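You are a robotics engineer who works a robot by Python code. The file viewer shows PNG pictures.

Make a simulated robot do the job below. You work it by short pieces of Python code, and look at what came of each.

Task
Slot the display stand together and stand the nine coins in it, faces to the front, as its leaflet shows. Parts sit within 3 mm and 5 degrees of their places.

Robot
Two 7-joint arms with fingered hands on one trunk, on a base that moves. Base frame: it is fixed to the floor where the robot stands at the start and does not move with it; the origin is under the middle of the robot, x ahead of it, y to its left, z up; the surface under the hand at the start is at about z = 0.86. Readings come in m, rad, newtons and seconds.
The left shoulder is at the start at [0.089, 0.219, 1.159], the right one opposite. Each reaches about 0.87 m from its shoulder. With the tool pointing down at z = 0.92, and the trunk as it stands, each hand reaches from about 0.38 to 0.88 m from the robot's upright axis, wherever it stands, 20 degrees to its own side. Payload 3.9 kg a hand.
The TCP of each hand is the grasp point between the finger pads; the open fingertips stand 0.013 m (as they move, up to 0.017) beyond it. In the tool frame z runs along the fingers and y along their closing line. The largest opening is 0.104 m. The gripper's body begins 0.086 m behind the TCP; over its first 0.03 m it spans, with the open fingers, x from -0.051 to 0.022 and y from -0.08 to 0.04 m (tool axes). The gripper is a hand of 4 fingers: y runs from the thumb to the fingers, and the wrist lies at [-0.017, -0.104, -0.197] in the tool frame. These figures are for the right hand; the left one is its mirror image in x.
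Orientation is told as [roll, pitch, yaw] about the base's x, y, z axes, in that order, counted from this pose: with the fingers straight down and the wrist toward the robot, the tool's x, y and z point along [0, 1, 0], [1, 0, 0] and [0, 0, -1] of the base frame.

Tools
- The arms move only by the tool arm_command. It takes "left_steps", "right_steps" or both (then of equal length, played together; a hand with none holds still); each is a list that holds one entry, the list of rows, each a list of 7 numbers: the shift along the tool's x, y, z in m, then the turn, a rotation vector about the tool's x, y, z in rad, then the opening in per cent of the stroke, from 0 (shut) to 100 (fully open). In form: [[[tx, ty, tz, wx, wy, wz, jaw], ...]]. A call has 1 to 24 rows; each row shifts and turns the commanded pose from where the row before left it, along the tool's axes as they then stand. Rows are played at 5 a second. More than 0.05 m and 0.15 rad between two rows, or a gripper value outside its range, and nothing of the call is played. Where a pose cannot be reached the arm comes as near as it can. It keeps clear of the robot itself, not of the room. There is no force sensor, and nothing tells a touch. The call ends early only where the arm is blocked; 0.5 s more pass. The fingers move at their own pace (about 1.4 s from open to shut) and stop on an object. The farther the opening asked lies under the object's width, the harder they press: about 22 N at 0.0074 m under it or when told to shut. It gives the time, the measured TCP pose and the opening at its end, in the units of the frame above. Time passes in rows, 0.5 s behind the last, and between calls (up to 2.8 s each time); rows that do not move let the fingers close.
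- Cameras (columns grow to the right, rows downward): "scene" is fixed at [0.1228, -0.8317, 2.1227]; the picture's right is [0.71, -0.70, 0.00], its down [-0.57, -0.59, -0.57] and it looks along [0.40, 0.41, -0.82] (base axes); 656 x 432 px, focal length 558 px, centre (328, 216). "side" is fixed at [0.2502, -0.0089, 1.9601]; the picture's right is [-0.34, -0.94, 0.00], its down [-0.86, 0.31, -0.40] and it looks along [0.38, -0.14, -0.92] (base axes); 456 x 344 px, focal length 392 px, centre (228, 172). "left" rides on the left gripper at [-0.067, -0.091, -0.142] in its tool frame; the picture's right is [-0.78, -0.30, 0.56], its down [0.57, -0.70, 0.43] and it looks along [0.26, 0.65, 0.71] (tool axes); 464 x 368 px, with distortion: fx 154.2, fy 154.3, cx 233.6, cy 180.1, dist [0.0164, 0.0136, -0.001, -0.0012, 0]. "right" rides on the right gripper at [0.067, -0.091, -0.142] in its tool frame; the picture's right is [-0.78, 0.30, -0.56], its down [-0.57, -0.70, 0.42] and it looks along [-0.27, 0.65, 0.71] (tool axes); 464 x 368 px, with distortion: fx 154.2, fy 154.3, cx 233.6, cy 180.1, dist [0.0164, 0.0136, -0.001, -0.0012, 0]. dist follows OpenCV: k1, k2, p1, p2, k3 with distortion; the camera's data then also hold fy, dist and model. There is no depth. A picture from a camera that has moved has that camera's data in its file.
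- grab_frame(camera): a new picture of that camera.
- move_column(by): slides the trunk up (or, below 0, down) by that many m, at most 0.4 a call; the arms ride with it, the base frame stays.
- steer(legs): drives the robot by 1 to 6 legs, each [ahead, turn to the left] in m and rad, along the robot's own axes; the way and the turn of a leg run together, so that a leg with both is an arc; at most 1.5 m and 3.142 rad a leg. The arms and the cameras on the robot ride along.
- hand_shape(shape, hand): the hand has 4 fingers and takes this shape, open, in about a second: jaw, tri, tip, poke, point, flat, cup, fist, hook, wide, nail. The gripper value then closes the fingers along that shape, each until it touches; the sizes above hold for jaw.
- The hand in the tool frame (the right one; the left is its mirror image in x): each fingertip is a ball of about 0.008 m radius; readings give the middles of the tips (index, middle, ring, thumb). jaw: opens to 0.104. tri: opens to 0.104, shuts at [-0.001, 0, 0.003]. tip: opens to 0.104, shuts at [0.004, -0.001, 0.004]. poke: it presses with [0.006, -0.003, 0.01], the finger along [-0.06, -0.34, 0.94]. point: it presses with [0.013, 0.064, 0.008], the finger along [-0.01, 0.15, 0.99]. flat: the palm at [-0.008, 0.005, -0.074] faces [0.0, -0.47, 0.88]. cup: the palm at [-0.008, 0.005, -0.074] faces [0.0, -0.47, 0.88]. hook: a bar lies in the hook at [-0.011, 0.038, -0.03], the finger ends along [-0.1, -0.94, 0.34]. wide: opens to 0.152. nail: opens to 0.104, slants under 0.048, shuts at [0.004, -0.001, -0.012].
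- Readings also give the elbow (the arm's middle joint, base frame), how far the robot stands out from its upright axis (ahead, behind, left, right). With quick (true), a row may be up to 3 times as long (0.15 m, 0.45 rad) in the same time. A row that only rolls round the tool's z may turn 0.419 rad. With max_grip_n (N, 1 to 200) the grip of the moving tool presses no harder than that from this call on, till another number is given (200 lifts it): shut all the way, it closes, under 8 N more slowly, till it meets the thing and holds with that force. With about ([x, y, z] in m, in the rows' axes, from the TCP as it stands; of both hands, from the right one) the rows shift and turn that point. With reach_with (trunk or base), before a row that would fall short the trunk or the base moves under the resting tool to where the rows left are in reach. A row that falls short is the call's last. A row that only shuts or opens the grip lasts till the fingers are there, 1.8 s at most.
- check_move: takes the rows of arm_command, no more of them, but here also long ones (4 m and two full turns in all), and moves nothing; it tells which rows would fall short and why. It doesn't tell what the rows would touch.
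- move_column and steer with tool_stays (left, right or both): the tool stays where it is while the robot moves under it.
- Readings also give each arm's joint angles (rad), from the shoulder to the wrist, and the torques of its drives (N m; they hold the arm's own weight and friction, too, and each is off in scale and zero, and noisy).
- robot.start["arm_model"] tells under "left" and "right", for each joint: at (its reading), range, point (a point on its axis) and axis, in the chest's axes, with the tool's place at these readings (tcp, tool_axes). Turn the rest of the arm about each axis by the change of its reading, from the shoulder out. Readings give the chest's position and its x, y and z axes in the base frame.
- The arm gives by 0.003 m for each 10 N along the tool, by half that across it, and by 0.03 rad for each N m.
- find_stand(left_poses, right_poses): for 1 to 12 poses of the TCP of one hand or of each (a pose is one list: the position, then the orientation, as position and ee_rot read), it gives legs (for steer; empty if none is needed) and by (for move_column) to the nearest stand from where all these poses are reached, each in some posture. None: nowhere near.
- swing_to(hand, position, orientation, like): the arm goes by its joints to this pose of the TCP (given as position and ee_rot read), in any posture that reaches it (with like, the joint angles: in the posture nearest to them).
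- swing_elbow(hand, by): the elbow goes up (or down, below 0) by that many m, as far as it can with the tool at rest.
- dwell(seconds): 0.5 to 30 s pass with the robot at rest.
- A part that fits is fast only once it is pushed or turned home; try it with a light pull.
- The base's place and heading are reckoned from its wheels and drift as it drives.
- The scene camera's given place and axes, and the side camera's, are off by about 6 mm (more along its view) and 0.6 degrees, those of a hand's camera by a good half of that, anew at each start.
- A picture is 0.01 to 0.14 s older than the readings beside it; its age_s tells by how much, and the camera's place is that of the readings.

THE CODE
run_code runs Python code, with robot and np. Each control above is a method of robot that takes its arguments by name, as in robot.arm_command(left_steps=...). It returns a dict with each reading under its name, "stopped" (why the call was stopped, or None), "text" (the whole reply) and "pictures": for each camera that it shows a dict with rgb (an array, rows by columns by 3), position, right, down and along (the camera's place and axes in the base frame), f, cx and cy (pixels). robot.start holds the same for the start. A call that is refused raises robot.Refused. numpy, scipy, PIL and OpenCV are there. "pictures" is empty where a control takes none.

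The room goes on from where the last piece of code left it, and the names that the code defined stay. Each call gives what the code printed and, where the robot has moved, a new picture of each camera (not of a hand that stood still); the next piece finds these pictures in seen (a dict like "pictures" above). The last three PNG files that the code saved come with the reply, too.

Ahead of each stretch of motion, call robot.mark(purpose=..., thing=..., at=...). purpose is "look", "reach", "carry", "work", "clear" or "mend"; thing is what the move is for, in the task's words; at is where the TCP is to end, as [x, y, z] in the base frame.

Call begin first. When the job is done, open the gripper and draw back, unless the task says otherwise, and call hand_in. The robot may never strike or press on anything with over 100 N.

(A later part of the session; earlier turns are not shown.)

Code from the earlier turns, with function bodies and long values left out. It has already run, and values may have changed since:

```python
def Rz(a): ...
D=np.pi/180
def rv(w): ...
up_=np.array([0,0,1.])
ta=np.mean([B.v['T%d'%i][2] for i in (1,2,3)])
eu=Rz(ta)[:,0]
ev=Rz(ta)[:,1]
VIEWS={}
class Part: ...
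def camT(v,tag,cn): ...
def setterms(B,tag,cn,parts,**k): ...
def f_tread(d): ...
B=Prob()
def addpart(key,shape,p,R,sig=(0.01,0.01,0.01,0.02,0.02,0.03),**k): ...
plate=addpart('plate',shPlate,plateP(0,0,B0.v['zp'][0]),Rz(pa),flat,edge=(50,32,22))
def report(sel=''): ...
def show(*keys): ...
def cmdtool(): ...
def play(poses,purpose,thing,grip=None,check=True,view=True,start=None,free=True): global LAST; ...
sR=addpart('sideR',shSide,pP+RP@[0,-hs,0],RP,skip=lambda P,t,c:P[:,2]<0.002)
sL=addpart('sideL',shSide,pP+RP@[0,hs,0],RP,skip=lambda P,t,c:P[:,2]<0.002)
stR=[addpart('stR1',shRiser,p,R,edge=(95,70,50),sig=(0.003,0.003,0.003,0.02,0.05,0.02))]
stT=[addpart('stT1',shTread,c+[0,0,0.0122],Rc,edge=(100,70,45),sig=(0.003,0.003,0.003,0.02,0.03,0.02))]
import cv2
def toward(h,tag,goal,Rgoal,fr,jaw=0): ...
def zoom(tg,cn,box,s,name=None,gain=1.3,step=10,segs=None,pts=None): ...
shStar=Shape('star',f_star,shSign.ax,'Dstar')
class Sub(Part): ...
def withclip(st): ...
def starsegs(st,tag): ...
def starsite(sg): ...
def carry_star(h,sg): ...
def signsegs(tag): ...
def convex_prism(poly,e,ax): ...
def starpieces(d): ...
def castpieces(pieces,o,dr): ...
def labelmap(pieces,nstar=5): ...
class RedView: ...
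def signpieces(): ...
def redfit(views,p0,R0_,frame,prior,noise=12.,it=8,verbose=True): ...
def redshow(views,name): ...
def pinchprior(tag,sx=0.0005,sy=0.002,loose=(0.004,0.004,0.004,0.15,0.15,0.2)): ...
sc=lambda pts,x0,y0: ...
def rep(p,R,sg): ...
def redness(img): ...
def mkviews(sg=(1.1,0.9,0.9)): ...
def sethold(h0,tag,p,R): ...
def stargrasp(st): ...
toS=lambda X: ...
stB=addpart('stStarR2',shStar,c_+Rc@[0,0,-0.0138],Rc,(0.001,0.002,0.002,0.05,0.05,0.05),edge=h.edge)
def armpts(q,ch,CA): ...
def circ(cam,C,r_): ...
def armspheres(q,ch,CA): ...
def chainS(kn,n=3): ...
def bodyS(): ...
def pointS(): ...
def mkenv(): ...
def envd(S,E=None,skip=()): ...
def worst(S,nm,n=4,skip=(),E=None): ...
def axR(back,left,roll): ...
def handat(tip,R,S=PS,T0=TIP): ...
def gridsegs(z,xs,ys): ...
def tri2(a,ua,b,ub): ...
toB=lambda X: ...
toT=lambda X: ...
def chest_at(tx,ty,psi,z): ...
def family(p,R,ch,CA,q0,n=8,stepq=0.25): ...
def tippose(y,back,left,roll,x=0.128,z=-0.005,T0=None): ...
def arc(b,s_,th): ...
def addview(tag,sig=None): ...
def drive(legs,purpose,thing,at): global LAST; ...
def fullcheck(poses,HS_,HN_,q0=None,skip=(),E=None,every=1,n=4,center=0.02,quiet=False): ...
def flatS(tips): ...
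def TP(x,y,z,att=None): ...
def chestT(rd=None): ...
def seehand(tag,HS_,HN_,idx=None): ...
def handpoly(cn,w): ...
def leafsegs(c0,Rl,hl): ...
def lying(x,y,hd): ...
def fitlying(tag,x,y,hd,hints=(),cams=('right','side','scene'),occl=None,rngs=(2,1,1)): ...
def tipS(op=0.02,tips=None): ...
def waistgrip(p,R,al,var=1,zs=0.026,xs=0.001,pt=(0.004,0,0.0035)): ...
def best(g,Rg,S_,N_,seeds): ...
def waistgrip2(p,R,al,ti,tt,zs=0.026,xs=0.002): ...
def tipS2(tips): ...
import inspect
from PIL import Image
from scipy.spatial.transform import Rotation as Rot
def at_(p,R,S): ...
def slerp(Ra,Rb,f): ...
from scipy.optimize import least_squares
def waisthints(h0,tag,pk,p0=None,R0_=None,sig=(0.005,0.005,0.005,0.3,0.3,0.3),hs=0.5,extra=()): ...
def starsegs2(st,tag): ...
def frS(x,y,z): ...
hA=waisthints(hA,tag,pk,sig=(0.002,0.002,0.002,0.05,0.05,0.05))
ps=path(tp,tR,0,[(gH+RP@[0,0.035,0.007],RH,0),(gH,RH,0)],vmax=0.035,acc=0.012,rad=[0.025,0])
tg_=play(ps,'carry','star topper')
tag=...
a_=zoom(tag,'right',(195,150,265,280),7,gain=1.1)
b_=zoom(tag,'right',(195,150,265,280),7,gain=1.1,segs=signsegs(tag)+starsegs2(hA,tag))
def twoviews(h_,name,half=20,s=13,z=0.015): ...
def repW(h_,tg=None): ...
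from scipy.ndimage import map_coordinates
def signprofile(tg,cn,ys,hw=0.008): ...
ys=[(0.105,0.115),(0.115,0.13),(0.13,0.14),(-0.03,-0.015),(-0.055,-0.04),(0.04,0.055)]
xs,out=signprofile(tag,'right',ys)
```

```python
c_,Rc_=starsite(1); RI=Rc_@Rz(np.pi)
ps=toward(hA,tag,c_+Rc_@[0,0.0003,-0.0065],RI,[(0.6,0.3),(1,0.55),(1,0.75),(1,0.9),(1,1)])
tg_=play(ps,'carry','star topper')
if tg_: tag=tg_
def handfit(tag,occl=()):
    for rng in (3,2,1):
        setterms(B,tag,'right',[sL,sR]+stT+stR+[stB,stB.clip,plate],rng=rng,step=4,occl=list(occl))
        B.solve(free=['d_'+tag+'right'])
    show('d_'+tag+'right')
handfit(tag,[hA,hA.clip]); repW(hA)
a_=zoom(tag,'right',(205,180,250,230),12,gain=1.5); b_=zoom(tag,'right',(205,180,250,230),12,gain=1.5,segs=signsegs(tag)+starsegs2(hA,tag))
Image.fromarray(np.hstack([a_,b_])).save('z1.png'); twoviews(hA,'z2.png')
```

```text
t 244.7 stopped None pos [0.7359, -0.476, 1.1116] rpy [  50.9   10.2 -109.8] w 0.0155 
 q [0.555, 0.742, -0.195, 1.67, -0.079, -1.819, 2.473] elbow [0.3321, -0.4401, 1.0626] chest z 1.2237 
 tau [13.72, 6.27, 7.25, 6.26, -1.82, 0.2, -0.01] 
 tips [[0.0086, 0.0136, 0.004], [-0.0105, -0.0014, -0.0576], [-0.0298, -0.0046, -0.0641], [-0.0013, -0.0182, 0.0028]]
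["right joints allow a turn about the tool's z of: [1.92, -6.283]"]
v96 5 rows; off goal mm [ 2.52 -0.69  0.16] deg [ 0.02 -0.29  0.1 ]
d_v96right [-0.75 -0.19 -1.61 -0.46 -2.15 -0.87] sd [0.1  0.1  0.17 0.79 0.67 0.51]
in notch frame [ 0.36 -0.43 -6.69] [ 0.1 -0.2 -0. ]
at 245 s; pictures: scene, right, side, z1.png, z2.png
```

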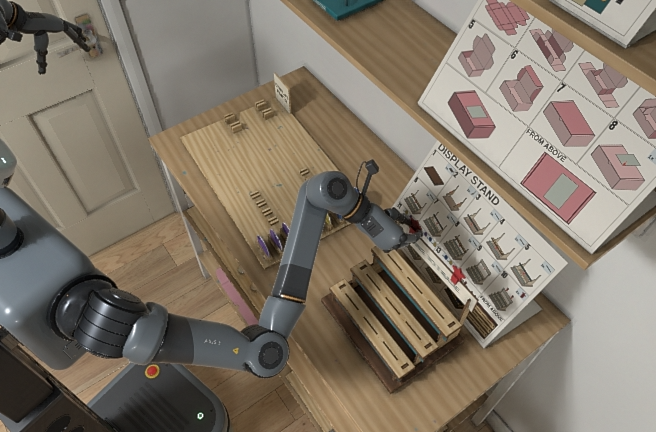

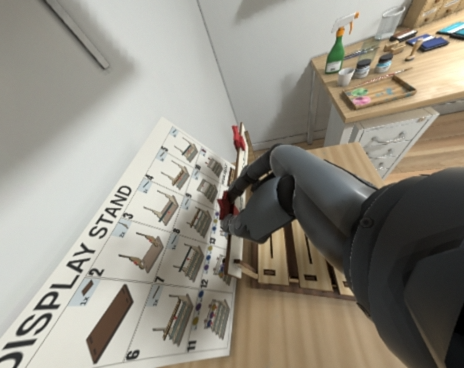

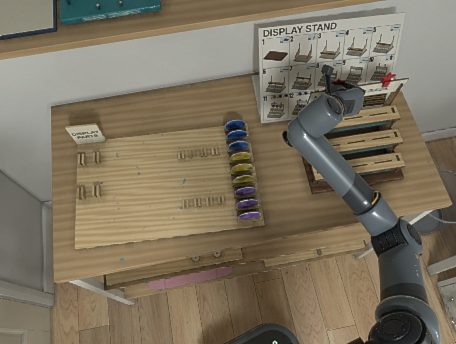

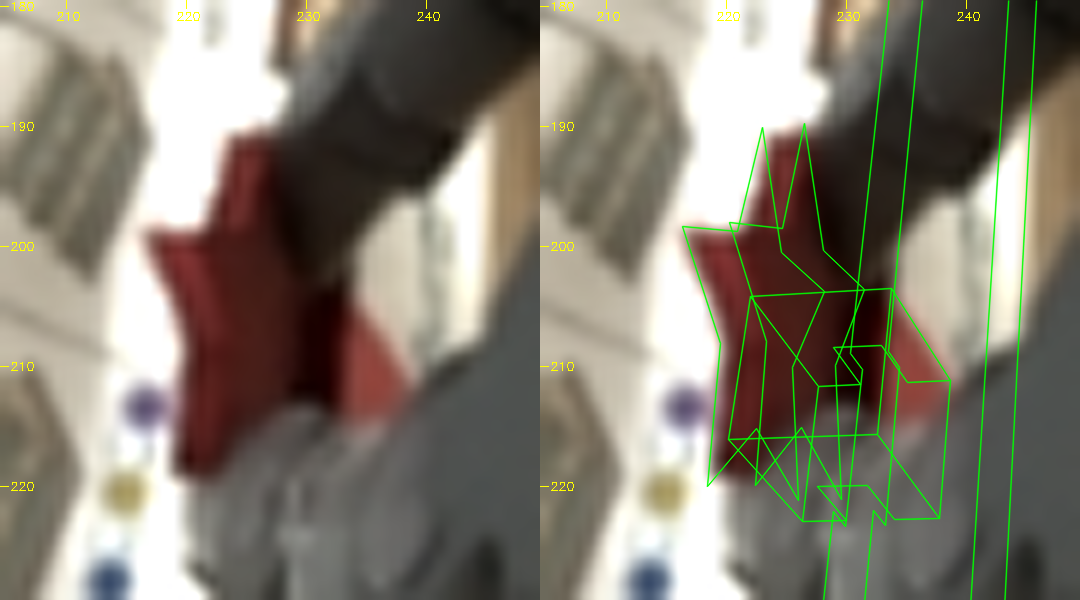

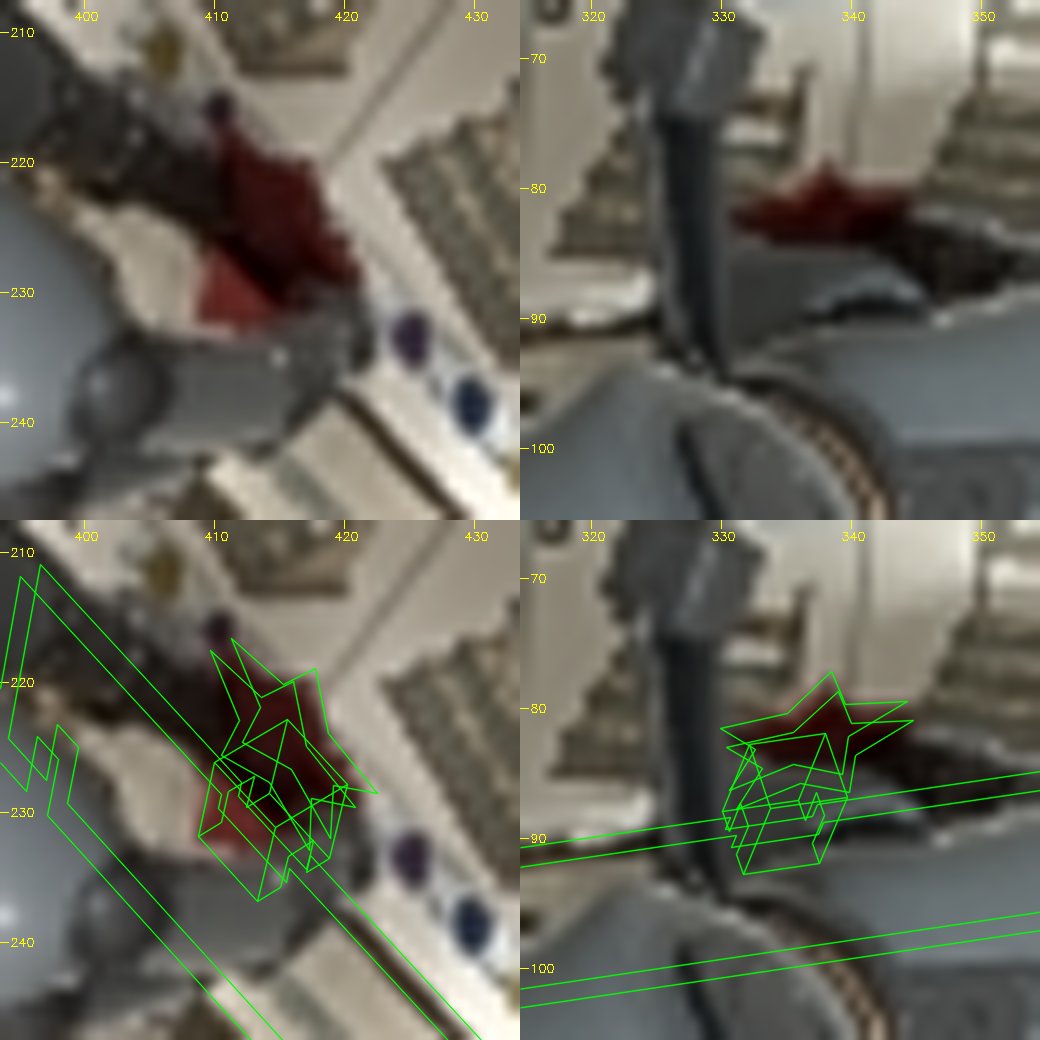

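```python
ps=toward(hA,tag,c_+Rc_@[0,0.0002,-0.0150],RI,[(1,0.25),(1,0.55),(1,0.8),(1,1)])
tg_=play(ps,'work','star topper')
if tg_: tag=tg_
handfit(tag,[hA,hA.clip]); repW(hA)
a_=zoom(tag,'right',(205,180,250,230),12,gain=1.5); b_=zoom(tag,'right',(205,180,250,230),12,gain=1.5,segs=signsegs(tag)+starsegs2(hA,tag))
Image.fromarray(np.hstack([a_,b_])).save('z1.png'); twoviews(hA,'z2.png')
```

```text
t 245.8 stopped None pos [0.7357, -0.4735, 1.1035] rpy [  50.5   10.  -110. ] w 0.0155 
 q [0.55, 0.735, -0.202, 1.663, -0.084, -1.819, 2.475] elbow [0.3269, -0.4378, 1.0573] chest z 1.2238 
 tau [12.67, 5.56, 6.24, 4.99, -1.47, 0.12, -0.08] 
 tips [[0.0086, 0.0136, 0.004], [-0.0105, -0.0014, -0.0576], [-0.0298, -0.0046, -0.0641], [-0.0013, -0.0182, 0.0028]]
["right joints allow a turn about the tool's z of: [1.92, -6.283]"]
v97 4 rows; off goal mm [1.89 2.37 3.24] deg [0.1  0.41 0.02]
d_v97right [-1.01  1.09 -0.4   0.51 -1.04 -2.81] sd [0.09 0.08 0.15 0.74 0.61 0.46]
in notch frame [ -0.49   1.13 -13.36] [-0.   0.4 -0. ]
at 246 s; pictures: scene, right, side, z1.png, z2.png
```

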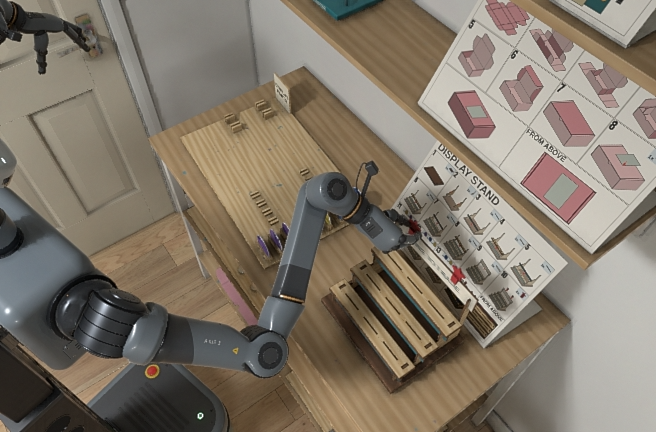

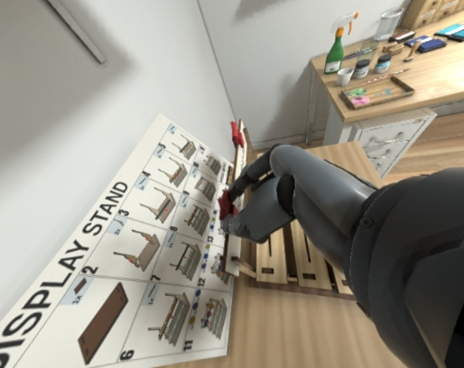

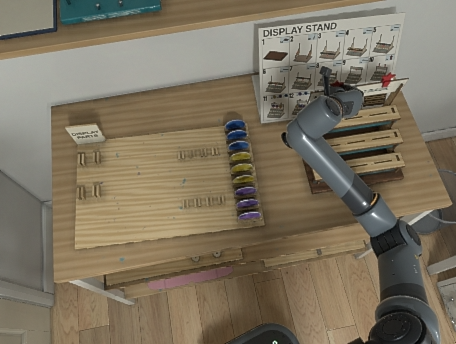

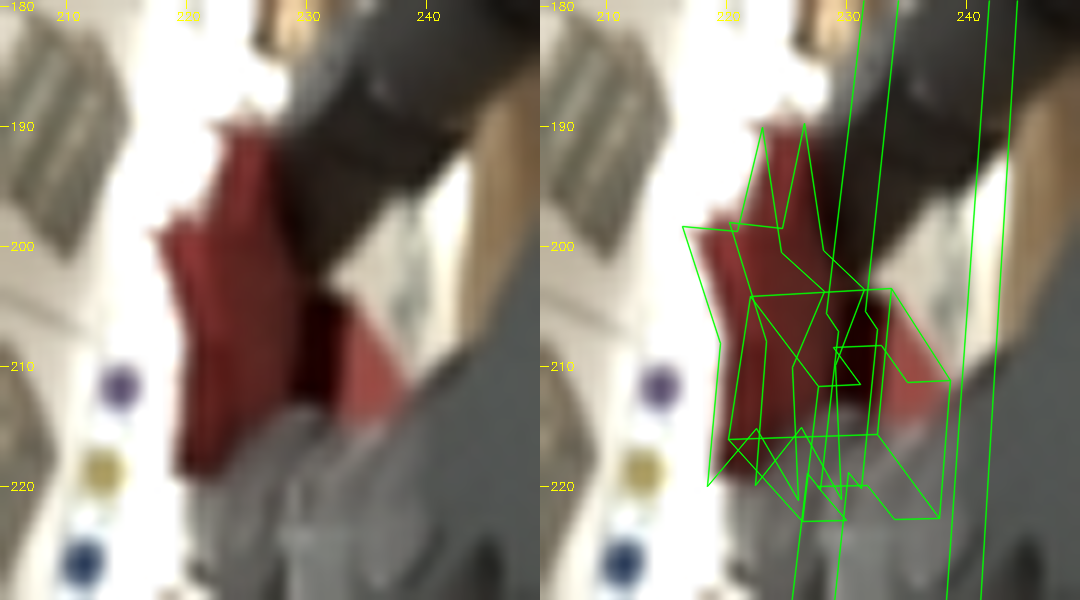

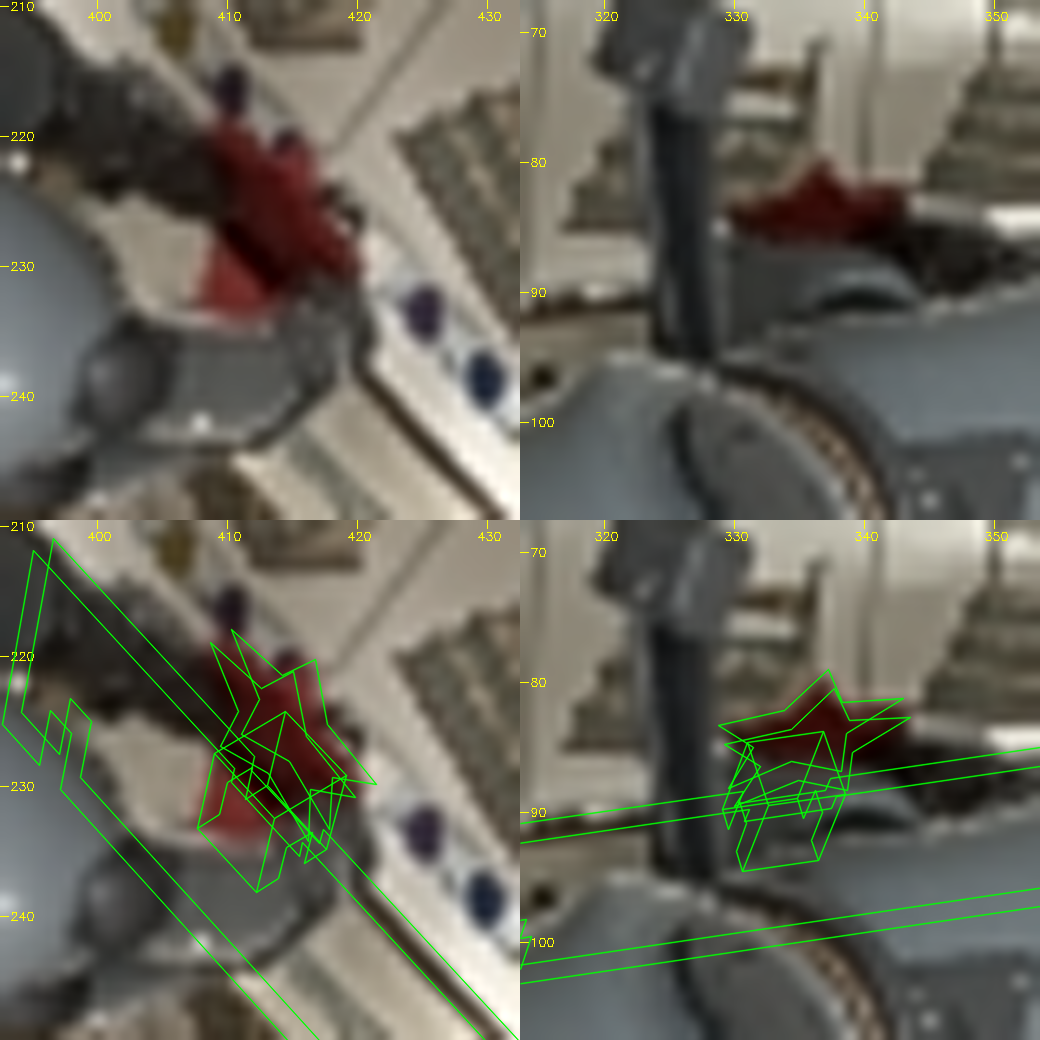

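```python
pc,Rc=cmdtool()
tg_=play([(pc,Rc,46.0)],'clear','star topper',start=(pc,Rc),grip=200)
if tg_: tag=tg_
handfit(tag,[hA,hA.clip]); repW(hA)
stA=addpart('stStarL',shStar,c_+Rc_@[0,0,-0.014],RI,(0.001,0.001,0.002,0.03,0.03,0.03),edge=(170,55,60)); withclip(stA)
a_=zoom(tag,'right',(205,175,255,240),10,gain=1.5); b_=zoom(tag,'right',(205,175,255,240),10,gain=1.5,segs=signsegs(tag)+starsegs2(stA,tag))
Image.fromarray(np.hstack([a_,b_])).save('z1.png'); twoviews(stA,'z2.png')
```

```text
t 247.4 stopped None pos [0.7359, -0.4733, 1.1041] rpy [  50.4   10.1 -109.8] w 0.0471 
 q [0.55, 0.735, -0.202, 1.663, -0.082, -1.819, 2.475] elbow [0.3298, -0.4358, 1.0619] chest z 1.2237 
 tau [14.0, 6.58, 6.86, 5.8, -1.81, 0.19, -0.06] 
 tips [[0.0104, 0.0307, 0.0054], [-0.0119, -0.004, -0.0457], [-0.0296, -0.007, -0.0534], [0.0001, -0.0331, 0.0028]]
["right joints allow a turn about the tool's z of: [1.92, -6.283]"]
v98 1 rows; off goal mm [ 1.75  0.62 -0.16] deg [-0.26  0.48  0.01]
d_v98right [-1.43  0.59 -1.6   0.36 -1.46 -0.24] sd [0.09 0.08 0.14 0.73 0.61 0.46]
in notch frame [ -0.45   1.3  -14.66] [-0.1  0.5 -0. ]
at 247 s; pictures: scene, right, side, z1.png, z2.png
```

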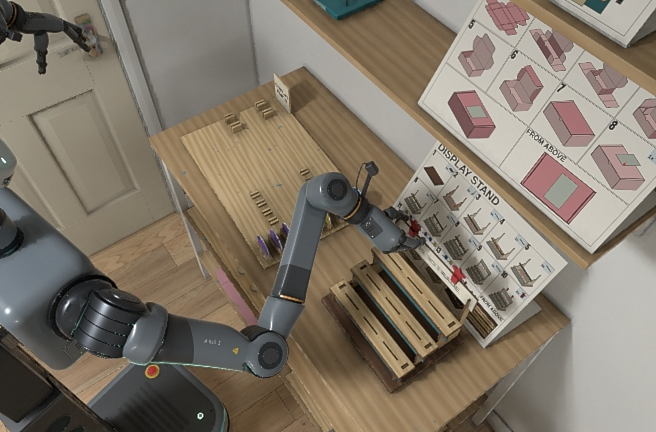

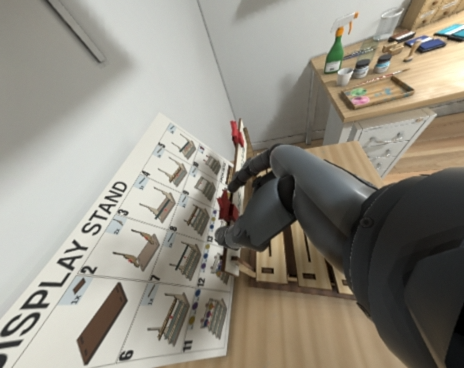

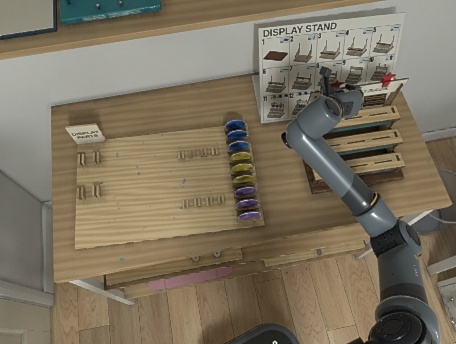

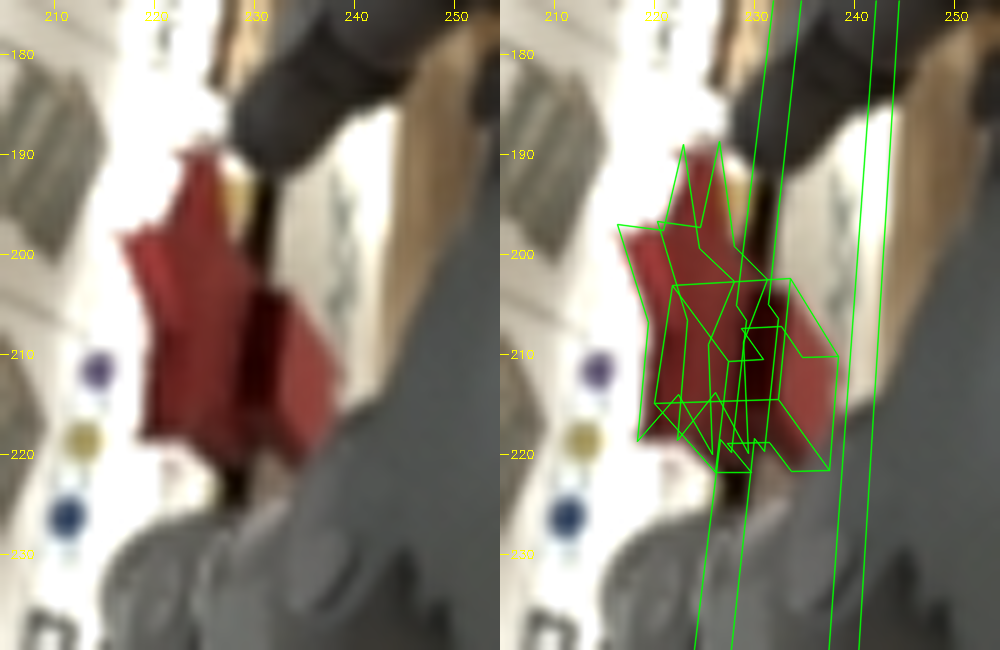

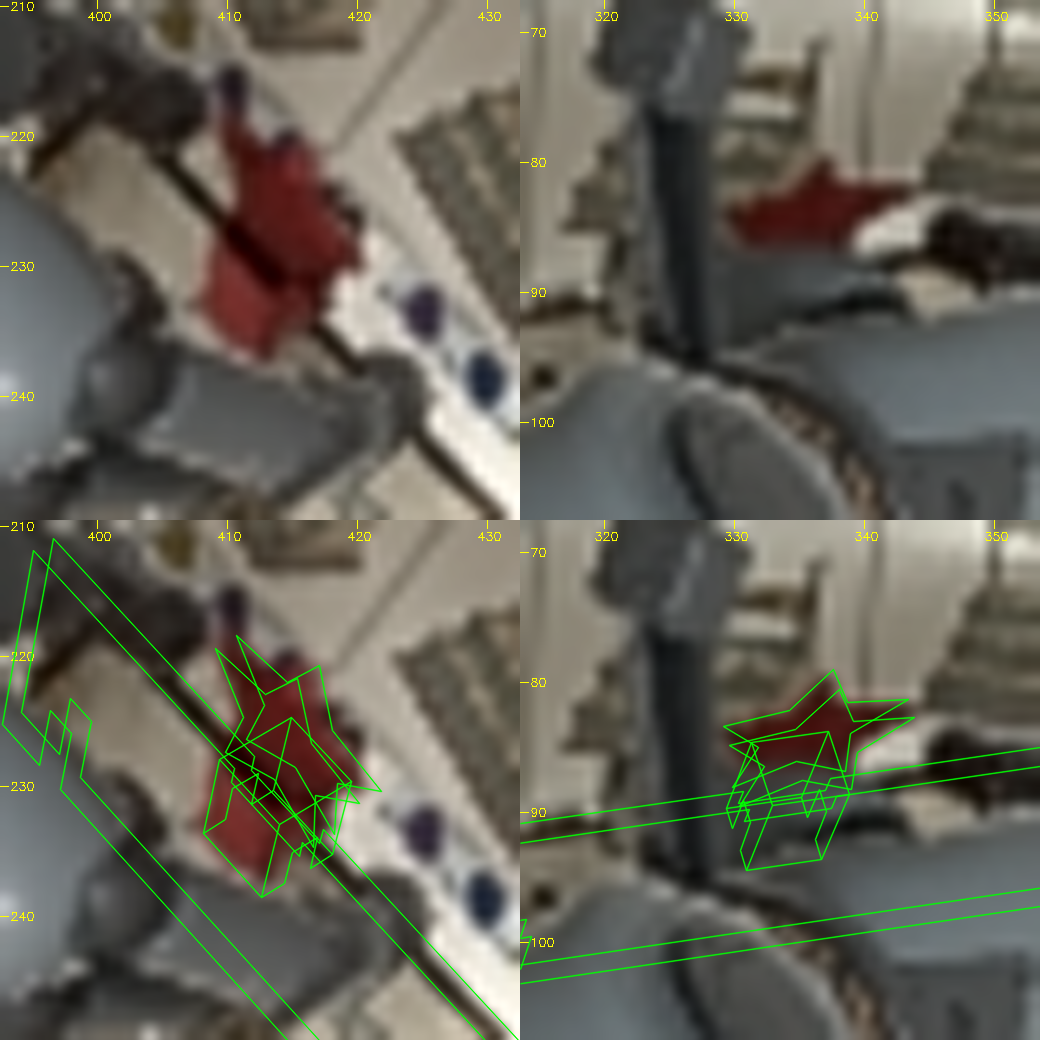

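```python
def big(tg,cn,s=2,gain=1.2): return cv2.resize(np.clip(VIEWS[(tg,cn)].img*gain,0,255).astype(np.uint8),None,fx=s,fy=s,interpolation=cv2.INTER_CUBIC)
Image.fromarray(np.vstack([np.hstack([big(t_,'right',1.4) for t_ in row]) for row in (('v48','v49','v50'),('v59','v60','v83'),('v86','v87','v88'))])).save('z1.png')
zoom('v97','side',(215,110,275,232),8,'z2.png',gain=1.3)
zoom('v97','scene',(250,175,380,270),8,'z3.png',gain=1.3)
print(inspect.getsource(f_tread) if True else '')
```

```text
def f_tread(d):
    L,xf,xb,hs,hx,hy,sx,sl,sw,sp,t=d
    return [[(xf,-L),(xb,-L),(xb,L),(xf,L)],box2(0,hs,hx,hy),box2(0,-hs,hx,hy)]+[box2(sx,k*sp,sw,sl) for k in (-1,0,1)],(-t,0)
at 247 s; pictures: z1.png, z2.png, z3.png
```

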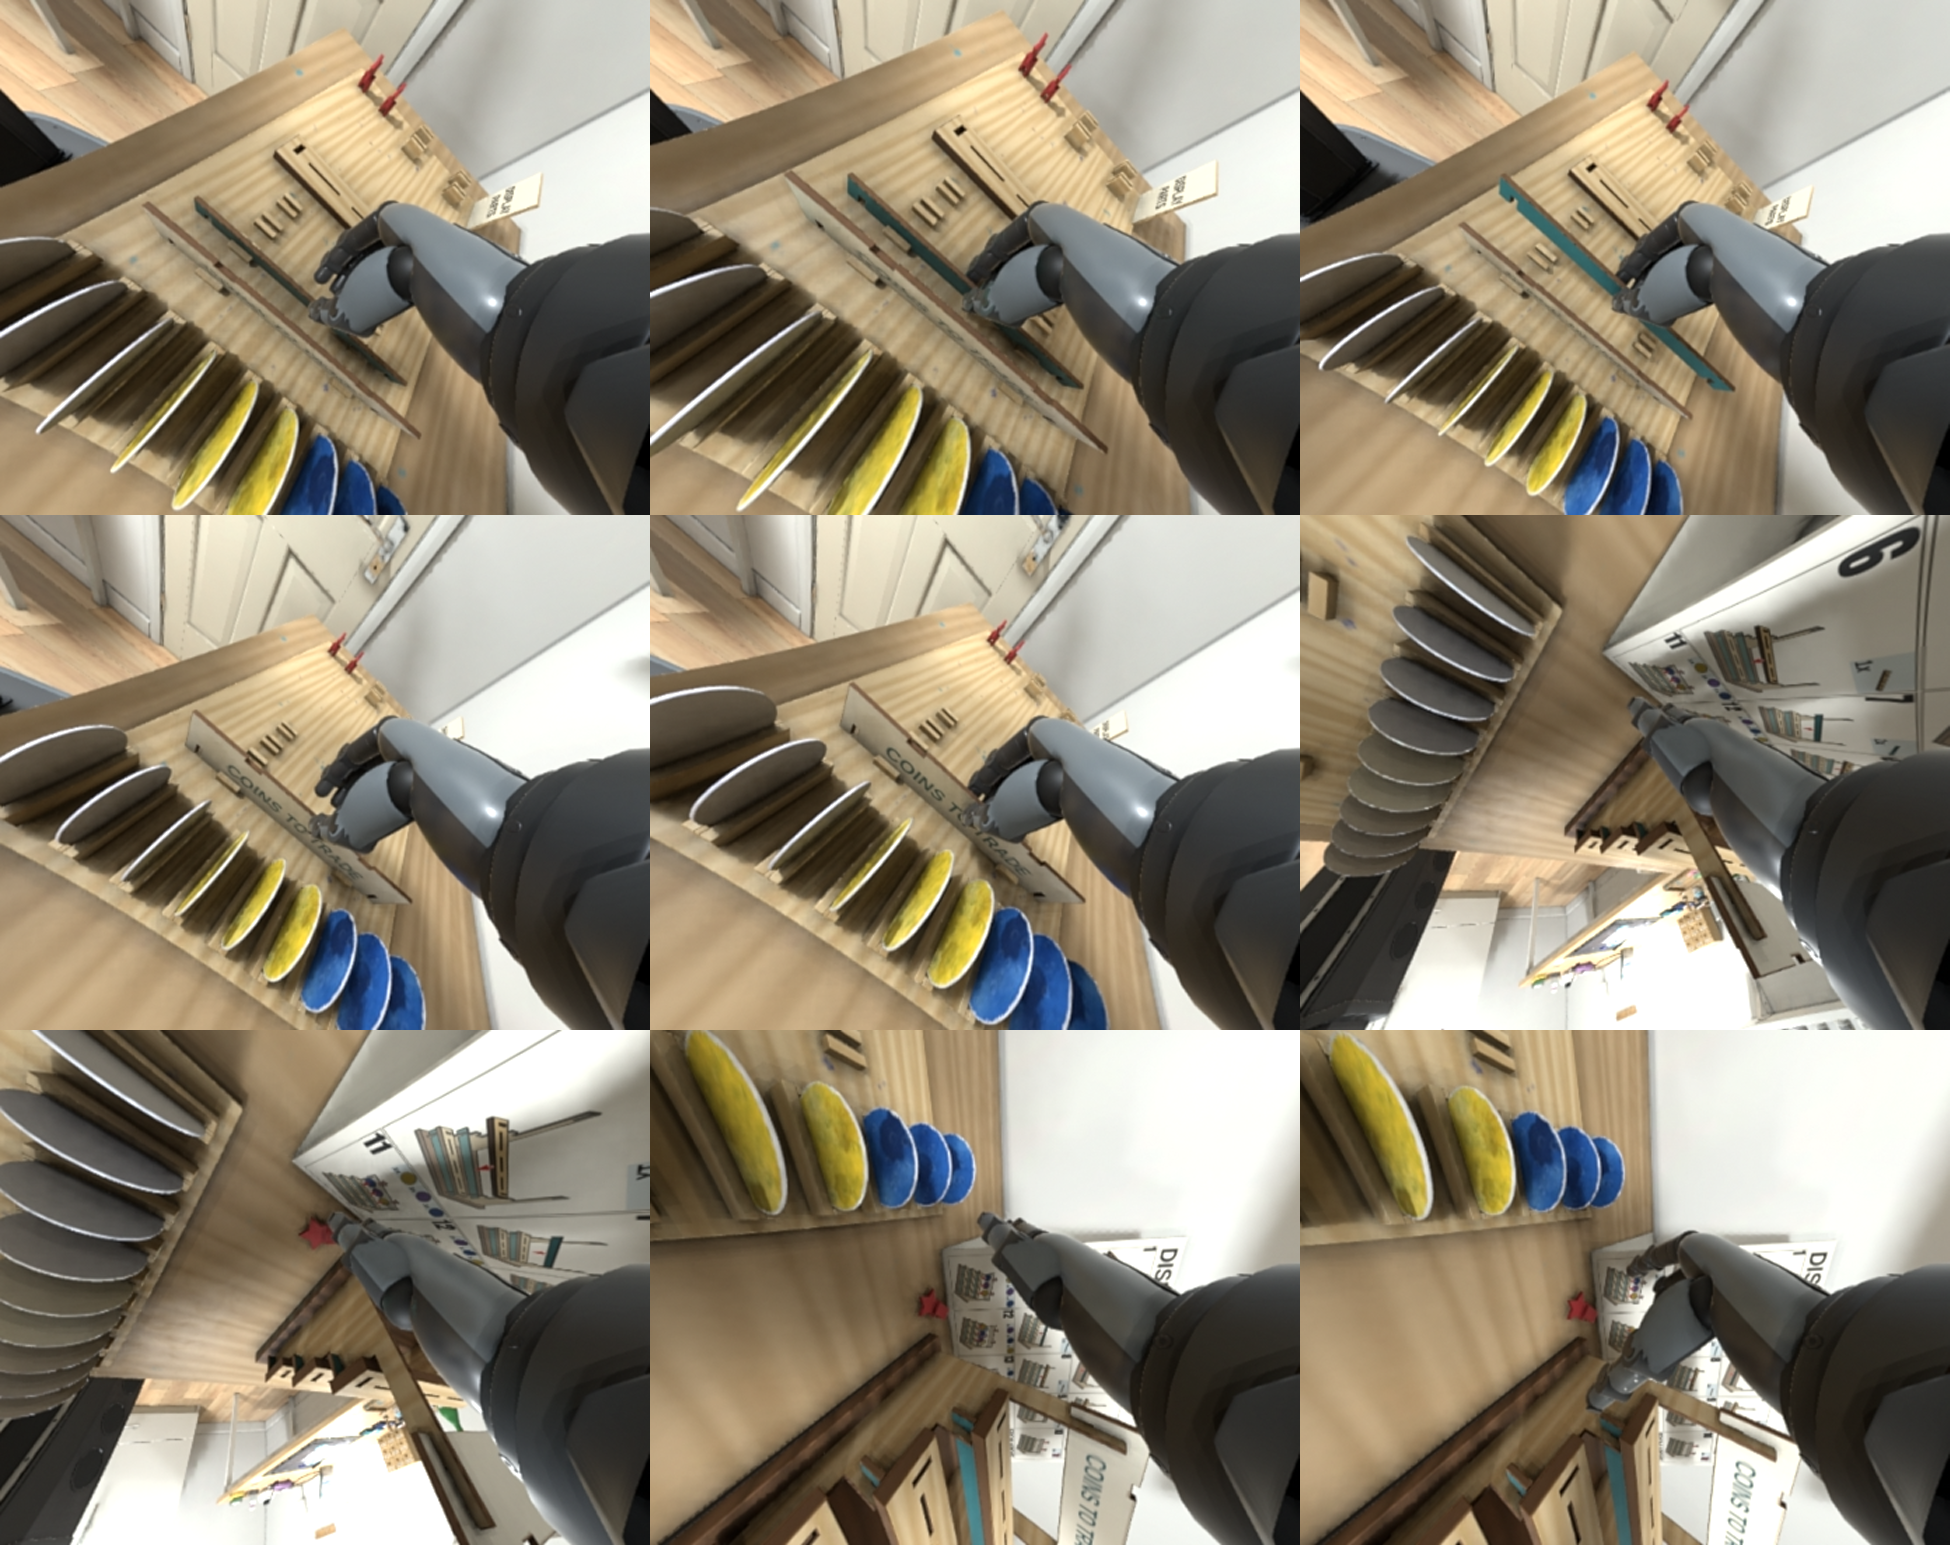

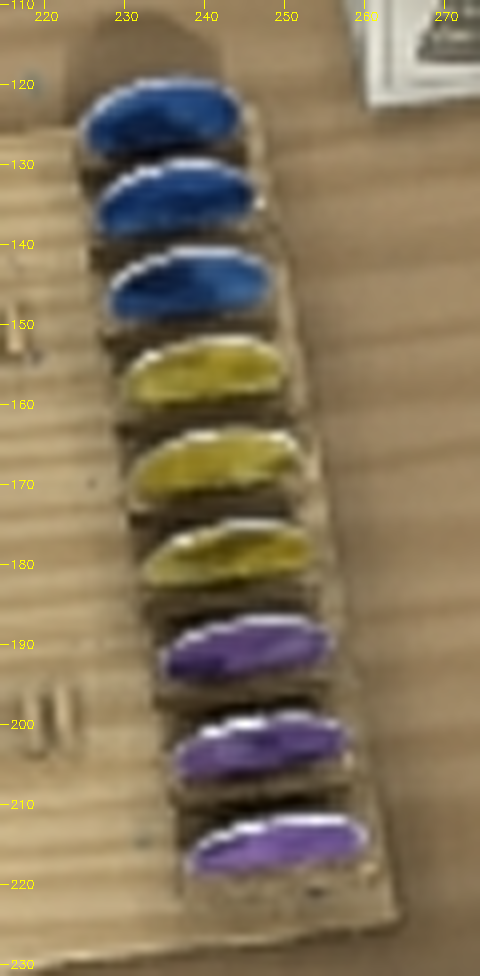

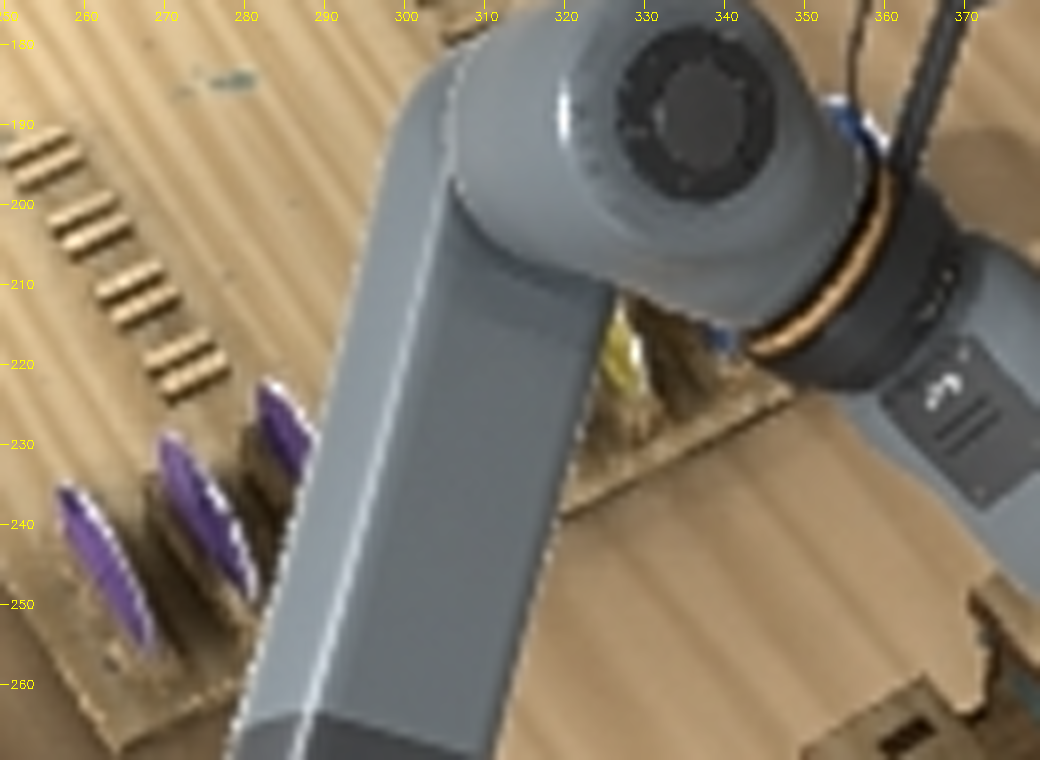

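```python
cam_=camT(B.v,'v97','side'); print([a for a in dir(cam_) if not a.startswith('_')])
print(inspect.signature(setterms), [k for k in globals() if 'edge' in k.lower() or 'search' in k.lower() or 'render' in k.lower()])
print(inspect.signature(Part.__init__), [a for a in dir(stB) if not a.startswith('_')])
print(ta/D, eu, ev)
```

```text
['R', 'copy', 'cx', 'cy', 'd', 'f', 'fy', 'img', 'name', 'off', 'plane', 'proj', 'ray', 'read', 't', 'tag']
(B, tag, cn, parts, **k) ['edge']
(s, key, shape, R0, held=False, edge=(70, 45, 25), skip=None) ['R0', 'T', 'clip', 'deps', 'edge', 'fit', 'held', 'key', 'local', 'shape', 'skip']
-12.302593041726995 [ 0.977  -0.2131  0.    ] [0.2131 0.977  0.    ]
at 247 s; pictures: none, as the robot has not moved
```

```python
COL=['purple']*3+['yellow']*3+['blue']*3
RT=np.c_[eu,ev,up_]
tops=[(251,211.5),(249,198.5),(247,186.5),(245,174.5),(243.5,163),(241.5,151.5),(240,140.5),(238,129.5),(236,119)]
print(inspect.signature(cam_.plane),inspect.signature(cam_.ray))
C0=[]
for uv in tops:
    P_=cam_.plane(np.array(uv,float),0.93); C0.append(P_-[0,0,0.031]); print((RT.T@P_*1000).round(1))
try: print(cam_.proj(np.array(C0)).shape)
except Exception as e: print('no vec',e)
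def circ(p,R,rad,x,n=72,a0=0,a1=2*np.pi):
    a=np.linspace(a0,a1,n); return p+np.c_[np.full(n,x),rad*np.sin(a),rad*np.cos(a)]@R.T
def coinsegs(p,R,rad=0.031,t=0.0015): return [circ(p,R,rad,-t),circ(p,R,rad,t)]
sg_=sum([coinsegs(p,RT) for p in C0],[])
Image.fromarray(np.hstack([zoom('v60','right',(0,110,340,368),3,gain=1.2,segs=sg_),zoom('v88','right',(0,0,260,258),3,gain=1.2,segs=sg_)])).save('z1.png')
```

```text
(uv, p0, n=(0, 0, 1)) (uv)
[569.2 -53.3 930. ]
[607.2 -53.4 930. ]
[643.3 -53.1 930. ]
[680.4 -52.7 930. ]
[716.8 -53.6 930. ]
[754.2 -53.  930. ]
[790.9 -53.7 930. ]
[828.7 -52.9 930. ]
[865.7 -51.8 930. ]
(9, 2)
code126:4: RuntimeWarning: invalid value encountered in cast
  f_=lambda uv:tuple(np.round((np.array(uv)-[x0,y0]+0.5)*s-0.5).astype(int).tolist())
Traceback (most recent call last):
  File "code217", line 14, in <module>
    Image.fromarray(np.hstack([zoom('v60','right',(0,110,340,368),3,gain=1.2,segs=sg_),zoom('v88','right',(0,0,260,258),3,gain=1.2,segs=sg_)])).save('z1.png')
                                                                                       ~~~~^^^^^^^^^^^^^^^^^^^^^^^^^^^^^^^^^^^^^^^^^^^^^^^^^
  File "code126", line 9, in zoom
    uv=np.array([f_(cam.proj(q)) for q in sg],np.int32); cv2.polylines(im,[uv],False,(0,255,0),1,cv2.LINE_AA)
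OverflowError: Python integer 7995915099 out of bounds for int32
at 247 s; pictures: none, as the robot has not moved
```

```python
def infront(cam,P):
    L=(np.atleast_2d(P)-cam.t)@cam.R; return (L[:,2]>0.01)&(np.hypot(L[:,0],L[:,1])<2.2*L[:,2])
def zoom(tg,cn,box,s,name=None,gain=1.3,step=10,segs=None,pts=None):
    x0,y0,x1,y1=box; img=VIEWS[(tg,cn)].img; x0,y0=max(x0,0),max(y0,0)
    im=cv2.resize(np.clip(img[y0:y1,x0:x1]*gain,0,255).astype(np.uint8),None,fx=s,fy=s,interpolation=cv2.INTER_CUBIC).copy()
    f_=lambda uv:tuple(np.round((np.array(uv)-[x0,y0]+0.5)*s-0.5).astype(int).tolist())
    for x in range(-(-x0//step)*step,x1,step): p_=f_((x,y0)); cv2.line(im,(p_[0],0),(p_[0],8),(255,255,0),1); cv2.putText(im,str(x),(p_[0]-10,20),cv2.FONT_HERSHEY_SIMPLEX,0.4,(255,255,0),1)
    for y in range(-(-y0//step)*step,y1,step): p_=f_((x0,y)); cv2.line(im,(0,p_[1]),(8,p_[1]),(255,255,0),1); cv2.putText(im,str(y),(10,p_[1]+4),cv2.FONT_HERSHEY_SIMPLEX,0.4,(255,255,0),1)
    cam=camT(B.v,tg,cn)
    for sg in (segs or []):
        sg=np.array(sg); ok=infront(cam,sg)
        for i in range(len(sg)-1):
            if ok[i] and ok[i+1]: cv2.line(im,f_(cam.proj(sg[i])),f_(cam.proj(sg[i+1])),(0,255,0),1,cv2.LINE_AA)
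    for q in (pts if pts is not None else []): cv2.circle(im,f_(q),2,(255,0,0),-1)
    if name: Image.fromarray(im).save(name)
    return im
Image.fromarray(np.hstack([zoom('v60','right',(0,110,340,368),3,gain=1.2,segs=sg_,step=20),zoom('v88','right',(0,0,260,258),3,gain=1.2,segs=sg_,step=20)])).save('z1.png')
```

```text
at 247 s; pictures: z1.png
```

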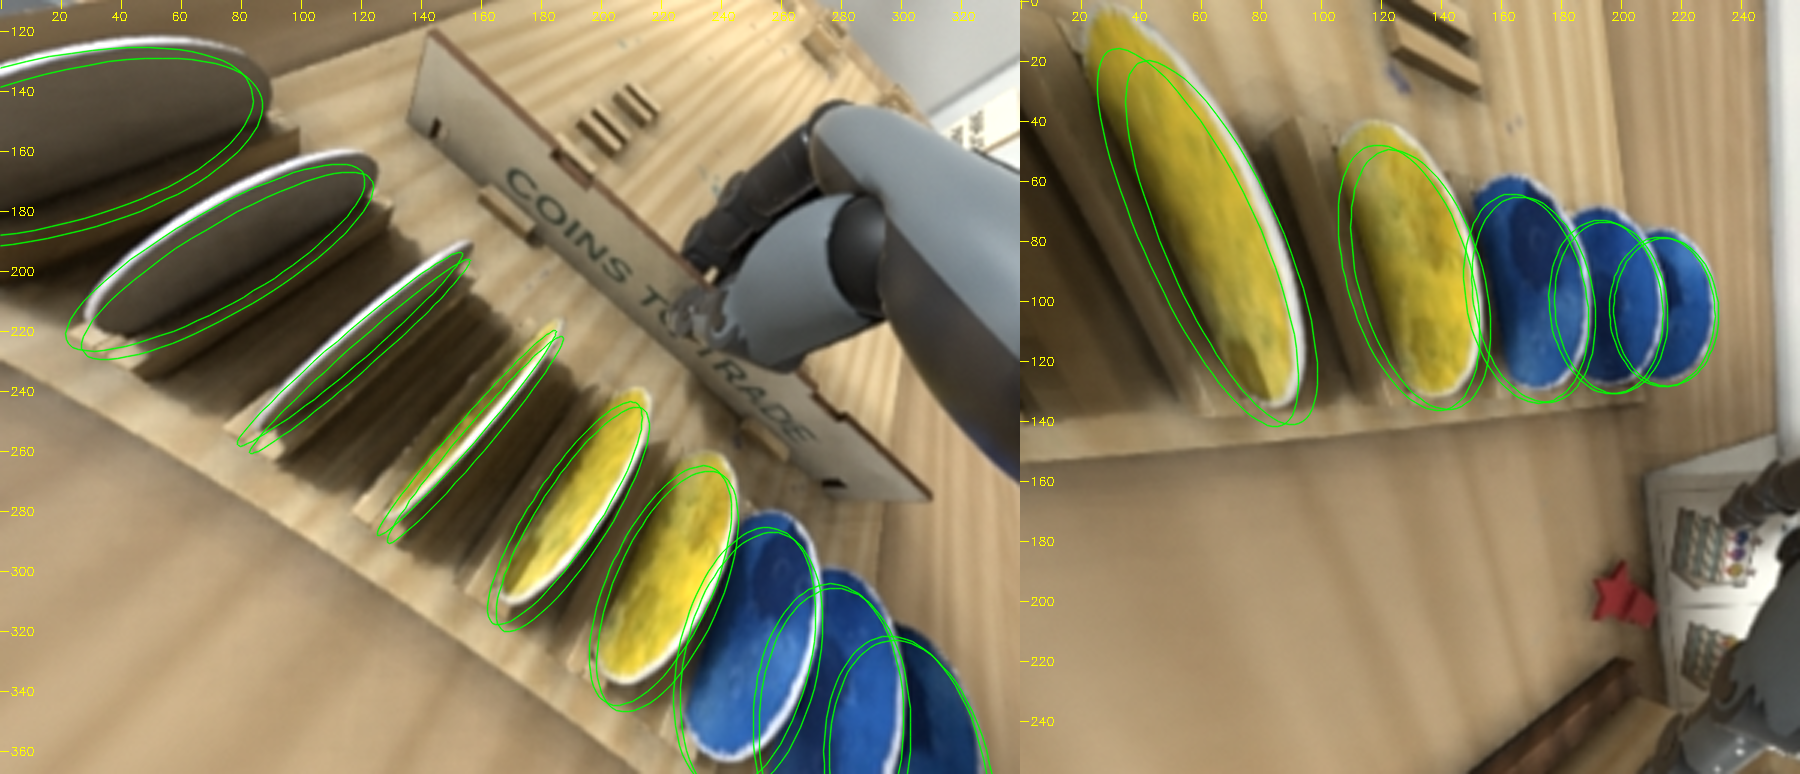

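```python
CR=[0.031]; CT=[0.0015]
def disc_hit(o,P,p,R,rad):
    n=R[:,0]; dn=(P-o)@n; t=((p-o)@n)/np.where(np.abs(dn)<1e-9,1e-9,dn); X=o+t[:,None]*(P-o)
    return (t>0)&(t<1)&(np.linalg.norm(X-p,axis=1)<rad)
def rimobs(tg,cn,p,R,rng,others=(),zmin=-0.004,n=60,mincos=0.2,mask=None,cam=None,minc=22):
    """middle of the white rim across the picture: angle, measured pixel, normal, width"""
    cam=cam or camT(B.v,tg,cn); img=VIEWS[(tg,cn)].img.astype(float); W=img.min(2); Hh,Ww=W.shape
    a=np.linspace(-np.pi,np.pi,n,endpoint=False); L=np.c_[0*a,np.sin(a),np.cos(a)]; P=p+CR[0]*L@R.T; Nn=L@R.T
    v_=cam.t-P; v_/=np.linalg.norm(v_,axis=1)[:,None]; ok=((Nn*v_).sum(1)>mincos)&infront(cam,P)&(P[:,2]-p[2]>zmin)
    for po,Ro in others: ok&=~disc_hit(cam.t,P,po,Ro,CR[0]+0.0015)
    out=[]
    for i in np.where(ok)[0]:
        uv=cam.proj(P[i]); tn=cam.proj(P[i]+np.cross(R[:,0],Nn[i])*0.0005)-uv
        if np.linalg.norm(tn)<1e-3: continue
        tn/=np.linalg.norm(tn); nr=np.array([-tn[1],tn[0]])
        if not(4<uv[0]<Ww-5 and 4<uv[1]<Hh-5) or (mask is not None and mask[int(uv[1]+.5),int(uv[0]+.5)]): continue
        wpx=abs((cam.proj(P[i]+R[:,0]*CT[0])-cam.proj(P[i]-R[:,0]*CT[0]))@nr)
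        m=rng+wpx/2+2.5; s_=np.arange(-m,m+.01,0.25)
        pr=np.mean([map_coordinates(W,[uv[1]+s_*nr[1]+k*tn[1],uv[0]+s_*nr[0]+k*tn[0]],order=1,mode='nearest') for k in (-0.7,0,0.7)],0)
        from scipy.ndimage import gaussian_filter1d as gf
        sm=gf(pr,max(wpx/3,0.4)/0.25)-gf(pr,max(wpx,1.6)/0.25,mode='nearest'); cand=np.where(np.abs(s_)<=rng)[0]; j=cand[np.argmax(sm[cand])]
        if j in (cand[0],cand[-1]): continue
        k=int((wpx/2+1.8)/0.25); lo,hi=max(j-k,0),min(j+k,len(pr)-1); pk_=pr[max(j-2,0):j+3].max(); bl,bh=pr[lo:j].min(),pr[j:hi+1].min()
        if pk_-max(bl,bh)<minc: continue
        def cross(side,lev):
            i_=j
            while 0<i_<len(pr)-1 and pr[i_]>lev: i_+=side
            a_,b_=pr[i_-side],pr[i_]; return s_[i_-side]+side*0.25*np.clip((a_-lev)/max(a_-b_,1e-6),0,1)
        if wpx>2.5: e0,e1=cross(-1,(pk_+bl)/2),cross(1,(pk_+bh)/2)
        else: lev=(pk_+max(bl,bh))/2; e0,e1=cross(-1,lev),cross(1,lev)
        out.append((a[i],uv+nr*(e0+e1)/2,nr,e1-e0,wpx))
    return out
def rimres(cam,p,R,ob,rad=None):
    a=np.array([o[0] for o in ob]); P=p+(rad or CR[0])*np.c_[0*a,np.sin(a),np.cos(a)]@R.T
    return ((cam.proj(P)-np.array([o[1] for o in ob]))*np.array([o[2] for o in ob])).sum(1)
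HM=np.zeros((368,464),np.uint8); cv2.fillPoly(HM,[np.array([(215,200),(225,172),(268,138),(300,145),(375,178),(464,160),(464,368),(385,368),(345,285),(295,225),(262,250),(215,240)],np.int32)],1)
CP=[(p+ev*0.0045,RT.copy()) for p in C0]
vs=[(t_,'right') for t_ in ('v48','v49','v50','v59','v60','v83','v86','v87','v88','v89','v93','v94')]
off={v:np.zeros(3) for v in vs}
for rng in (5,3,1.5,1.5):
    OB={}
    for v in vs:
        for i,(p,R) in enumerate(CP):
            ob=rimobs(*v,p+off[v],R,rng,[(a+off[v],b) for j,(a,b) in enumerate(CP) if j!=i],mask=HM)
            if len(ob)>2: OB[v,i]=ob
    cams={v:camT(B.v,*v) for v in vs}
    def unpack(x): return [(CP[i][0]+x[5*i:5*i+3],CP[i][1]@rv(np.r_[0,x[5*i+3:5*i+5]])) for i in range(9)],{v:x[46+3*k:49+3*k] for k,v in enumerate(vs)},x[45]
    def fn(x):
        cp,of,rad=unpack(x)
        return np.concatenate([rimres(cams[v],cp[i][0]+of[v],cp[i][1],ob,rad)/(0.3+0.1*np.mean([o[4] for o in ob])) for (v,i),ob in OB.items()]+[x[46:]/0.0002])
    x0=np.r_[np.zeros(45),CR[0],np.concatenate([off[v] for v in vs])]
    res=least_squares(fn,x0,loss='soft_l1',x_scale=np.r_[np.tile([1e-3]*3+[0.02]*2,9),[1e-3]*(1+3*len(vs))],max_nfev=15)
    CP,off,CR[0]=unpack(res.x); print(rng,len(res.fun),np.sqrt(np.mean(res.fun**2)).round(2),'R',CR[0])
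for p,R in CP: print((RT.T@p*1000).round(1),(Rot.from_matrix(RT.T@R).as_rotvec()/D).round(1))
print({v[0]:(RT.T@o*1000).round(1).tolist() for v,o in off.items()})
w=np.array([(o[3],o[4]) for ob in OB.values() for o in ob if o[4]>3]); print(len(w),'thickness',np.median(w[:,0]/w[:,1])*2*CT[0])
```

```text
5 1235 0.74 R 0.03149044733071076
3 1325 0.69 R 0.03155618208298455
1.5 1323 0.69 R 0.03155804259913277
1.5 1324 0.69 R 0.031561848873112995
[566.2 -48.5 897.6] [-0.   1.3 -0.7]
[603.8 -48.4 897.3] [ 0.   0.6 -0.3]
[641.  -48.  897.3] [-0.   1.   0.1]
[678.5 -48.2 897.7] [-0.   0.7  0.3]
[715.6 -48.5 898. ] [-0.   1.   0.3]
[752.9 -48.4 897.9] [-0.   0.6  0.6]
[790.1 -48.2 898. ] [-0.   0.4  0.4]
[827.4 -48.2 897.9] [ 0.  -0.1  0.3]
[864.7 -48.3 898.2] [-0.   0.   0.2]
{'v48': [-0.9, -0.1, 0.1], 'v49': [-1.1, -0.1, 0.5], 'v50': [-0.8, -0.1, -0.6], 'v59': [-0.3, 0.5, -0.0], 'v60': [-0.6, 0.1, -0.4], 'v83': [-0.1, 0.1, -0.0], 'v86': [-0.0, 0.3, 0.0], 'v87': [3.3, -0.6, 0.1], 'v88': [0.6, -0.1, -0.2], 'v89': [0.9, -0.0, 0.7], 'v93': [0.8, -0.6, -0.1], 'v94': [1.1, 0.1, 0.1]}
588 thickness 0.002215791674225152
at 247 s; pictures: none, as the robot has not moved
```

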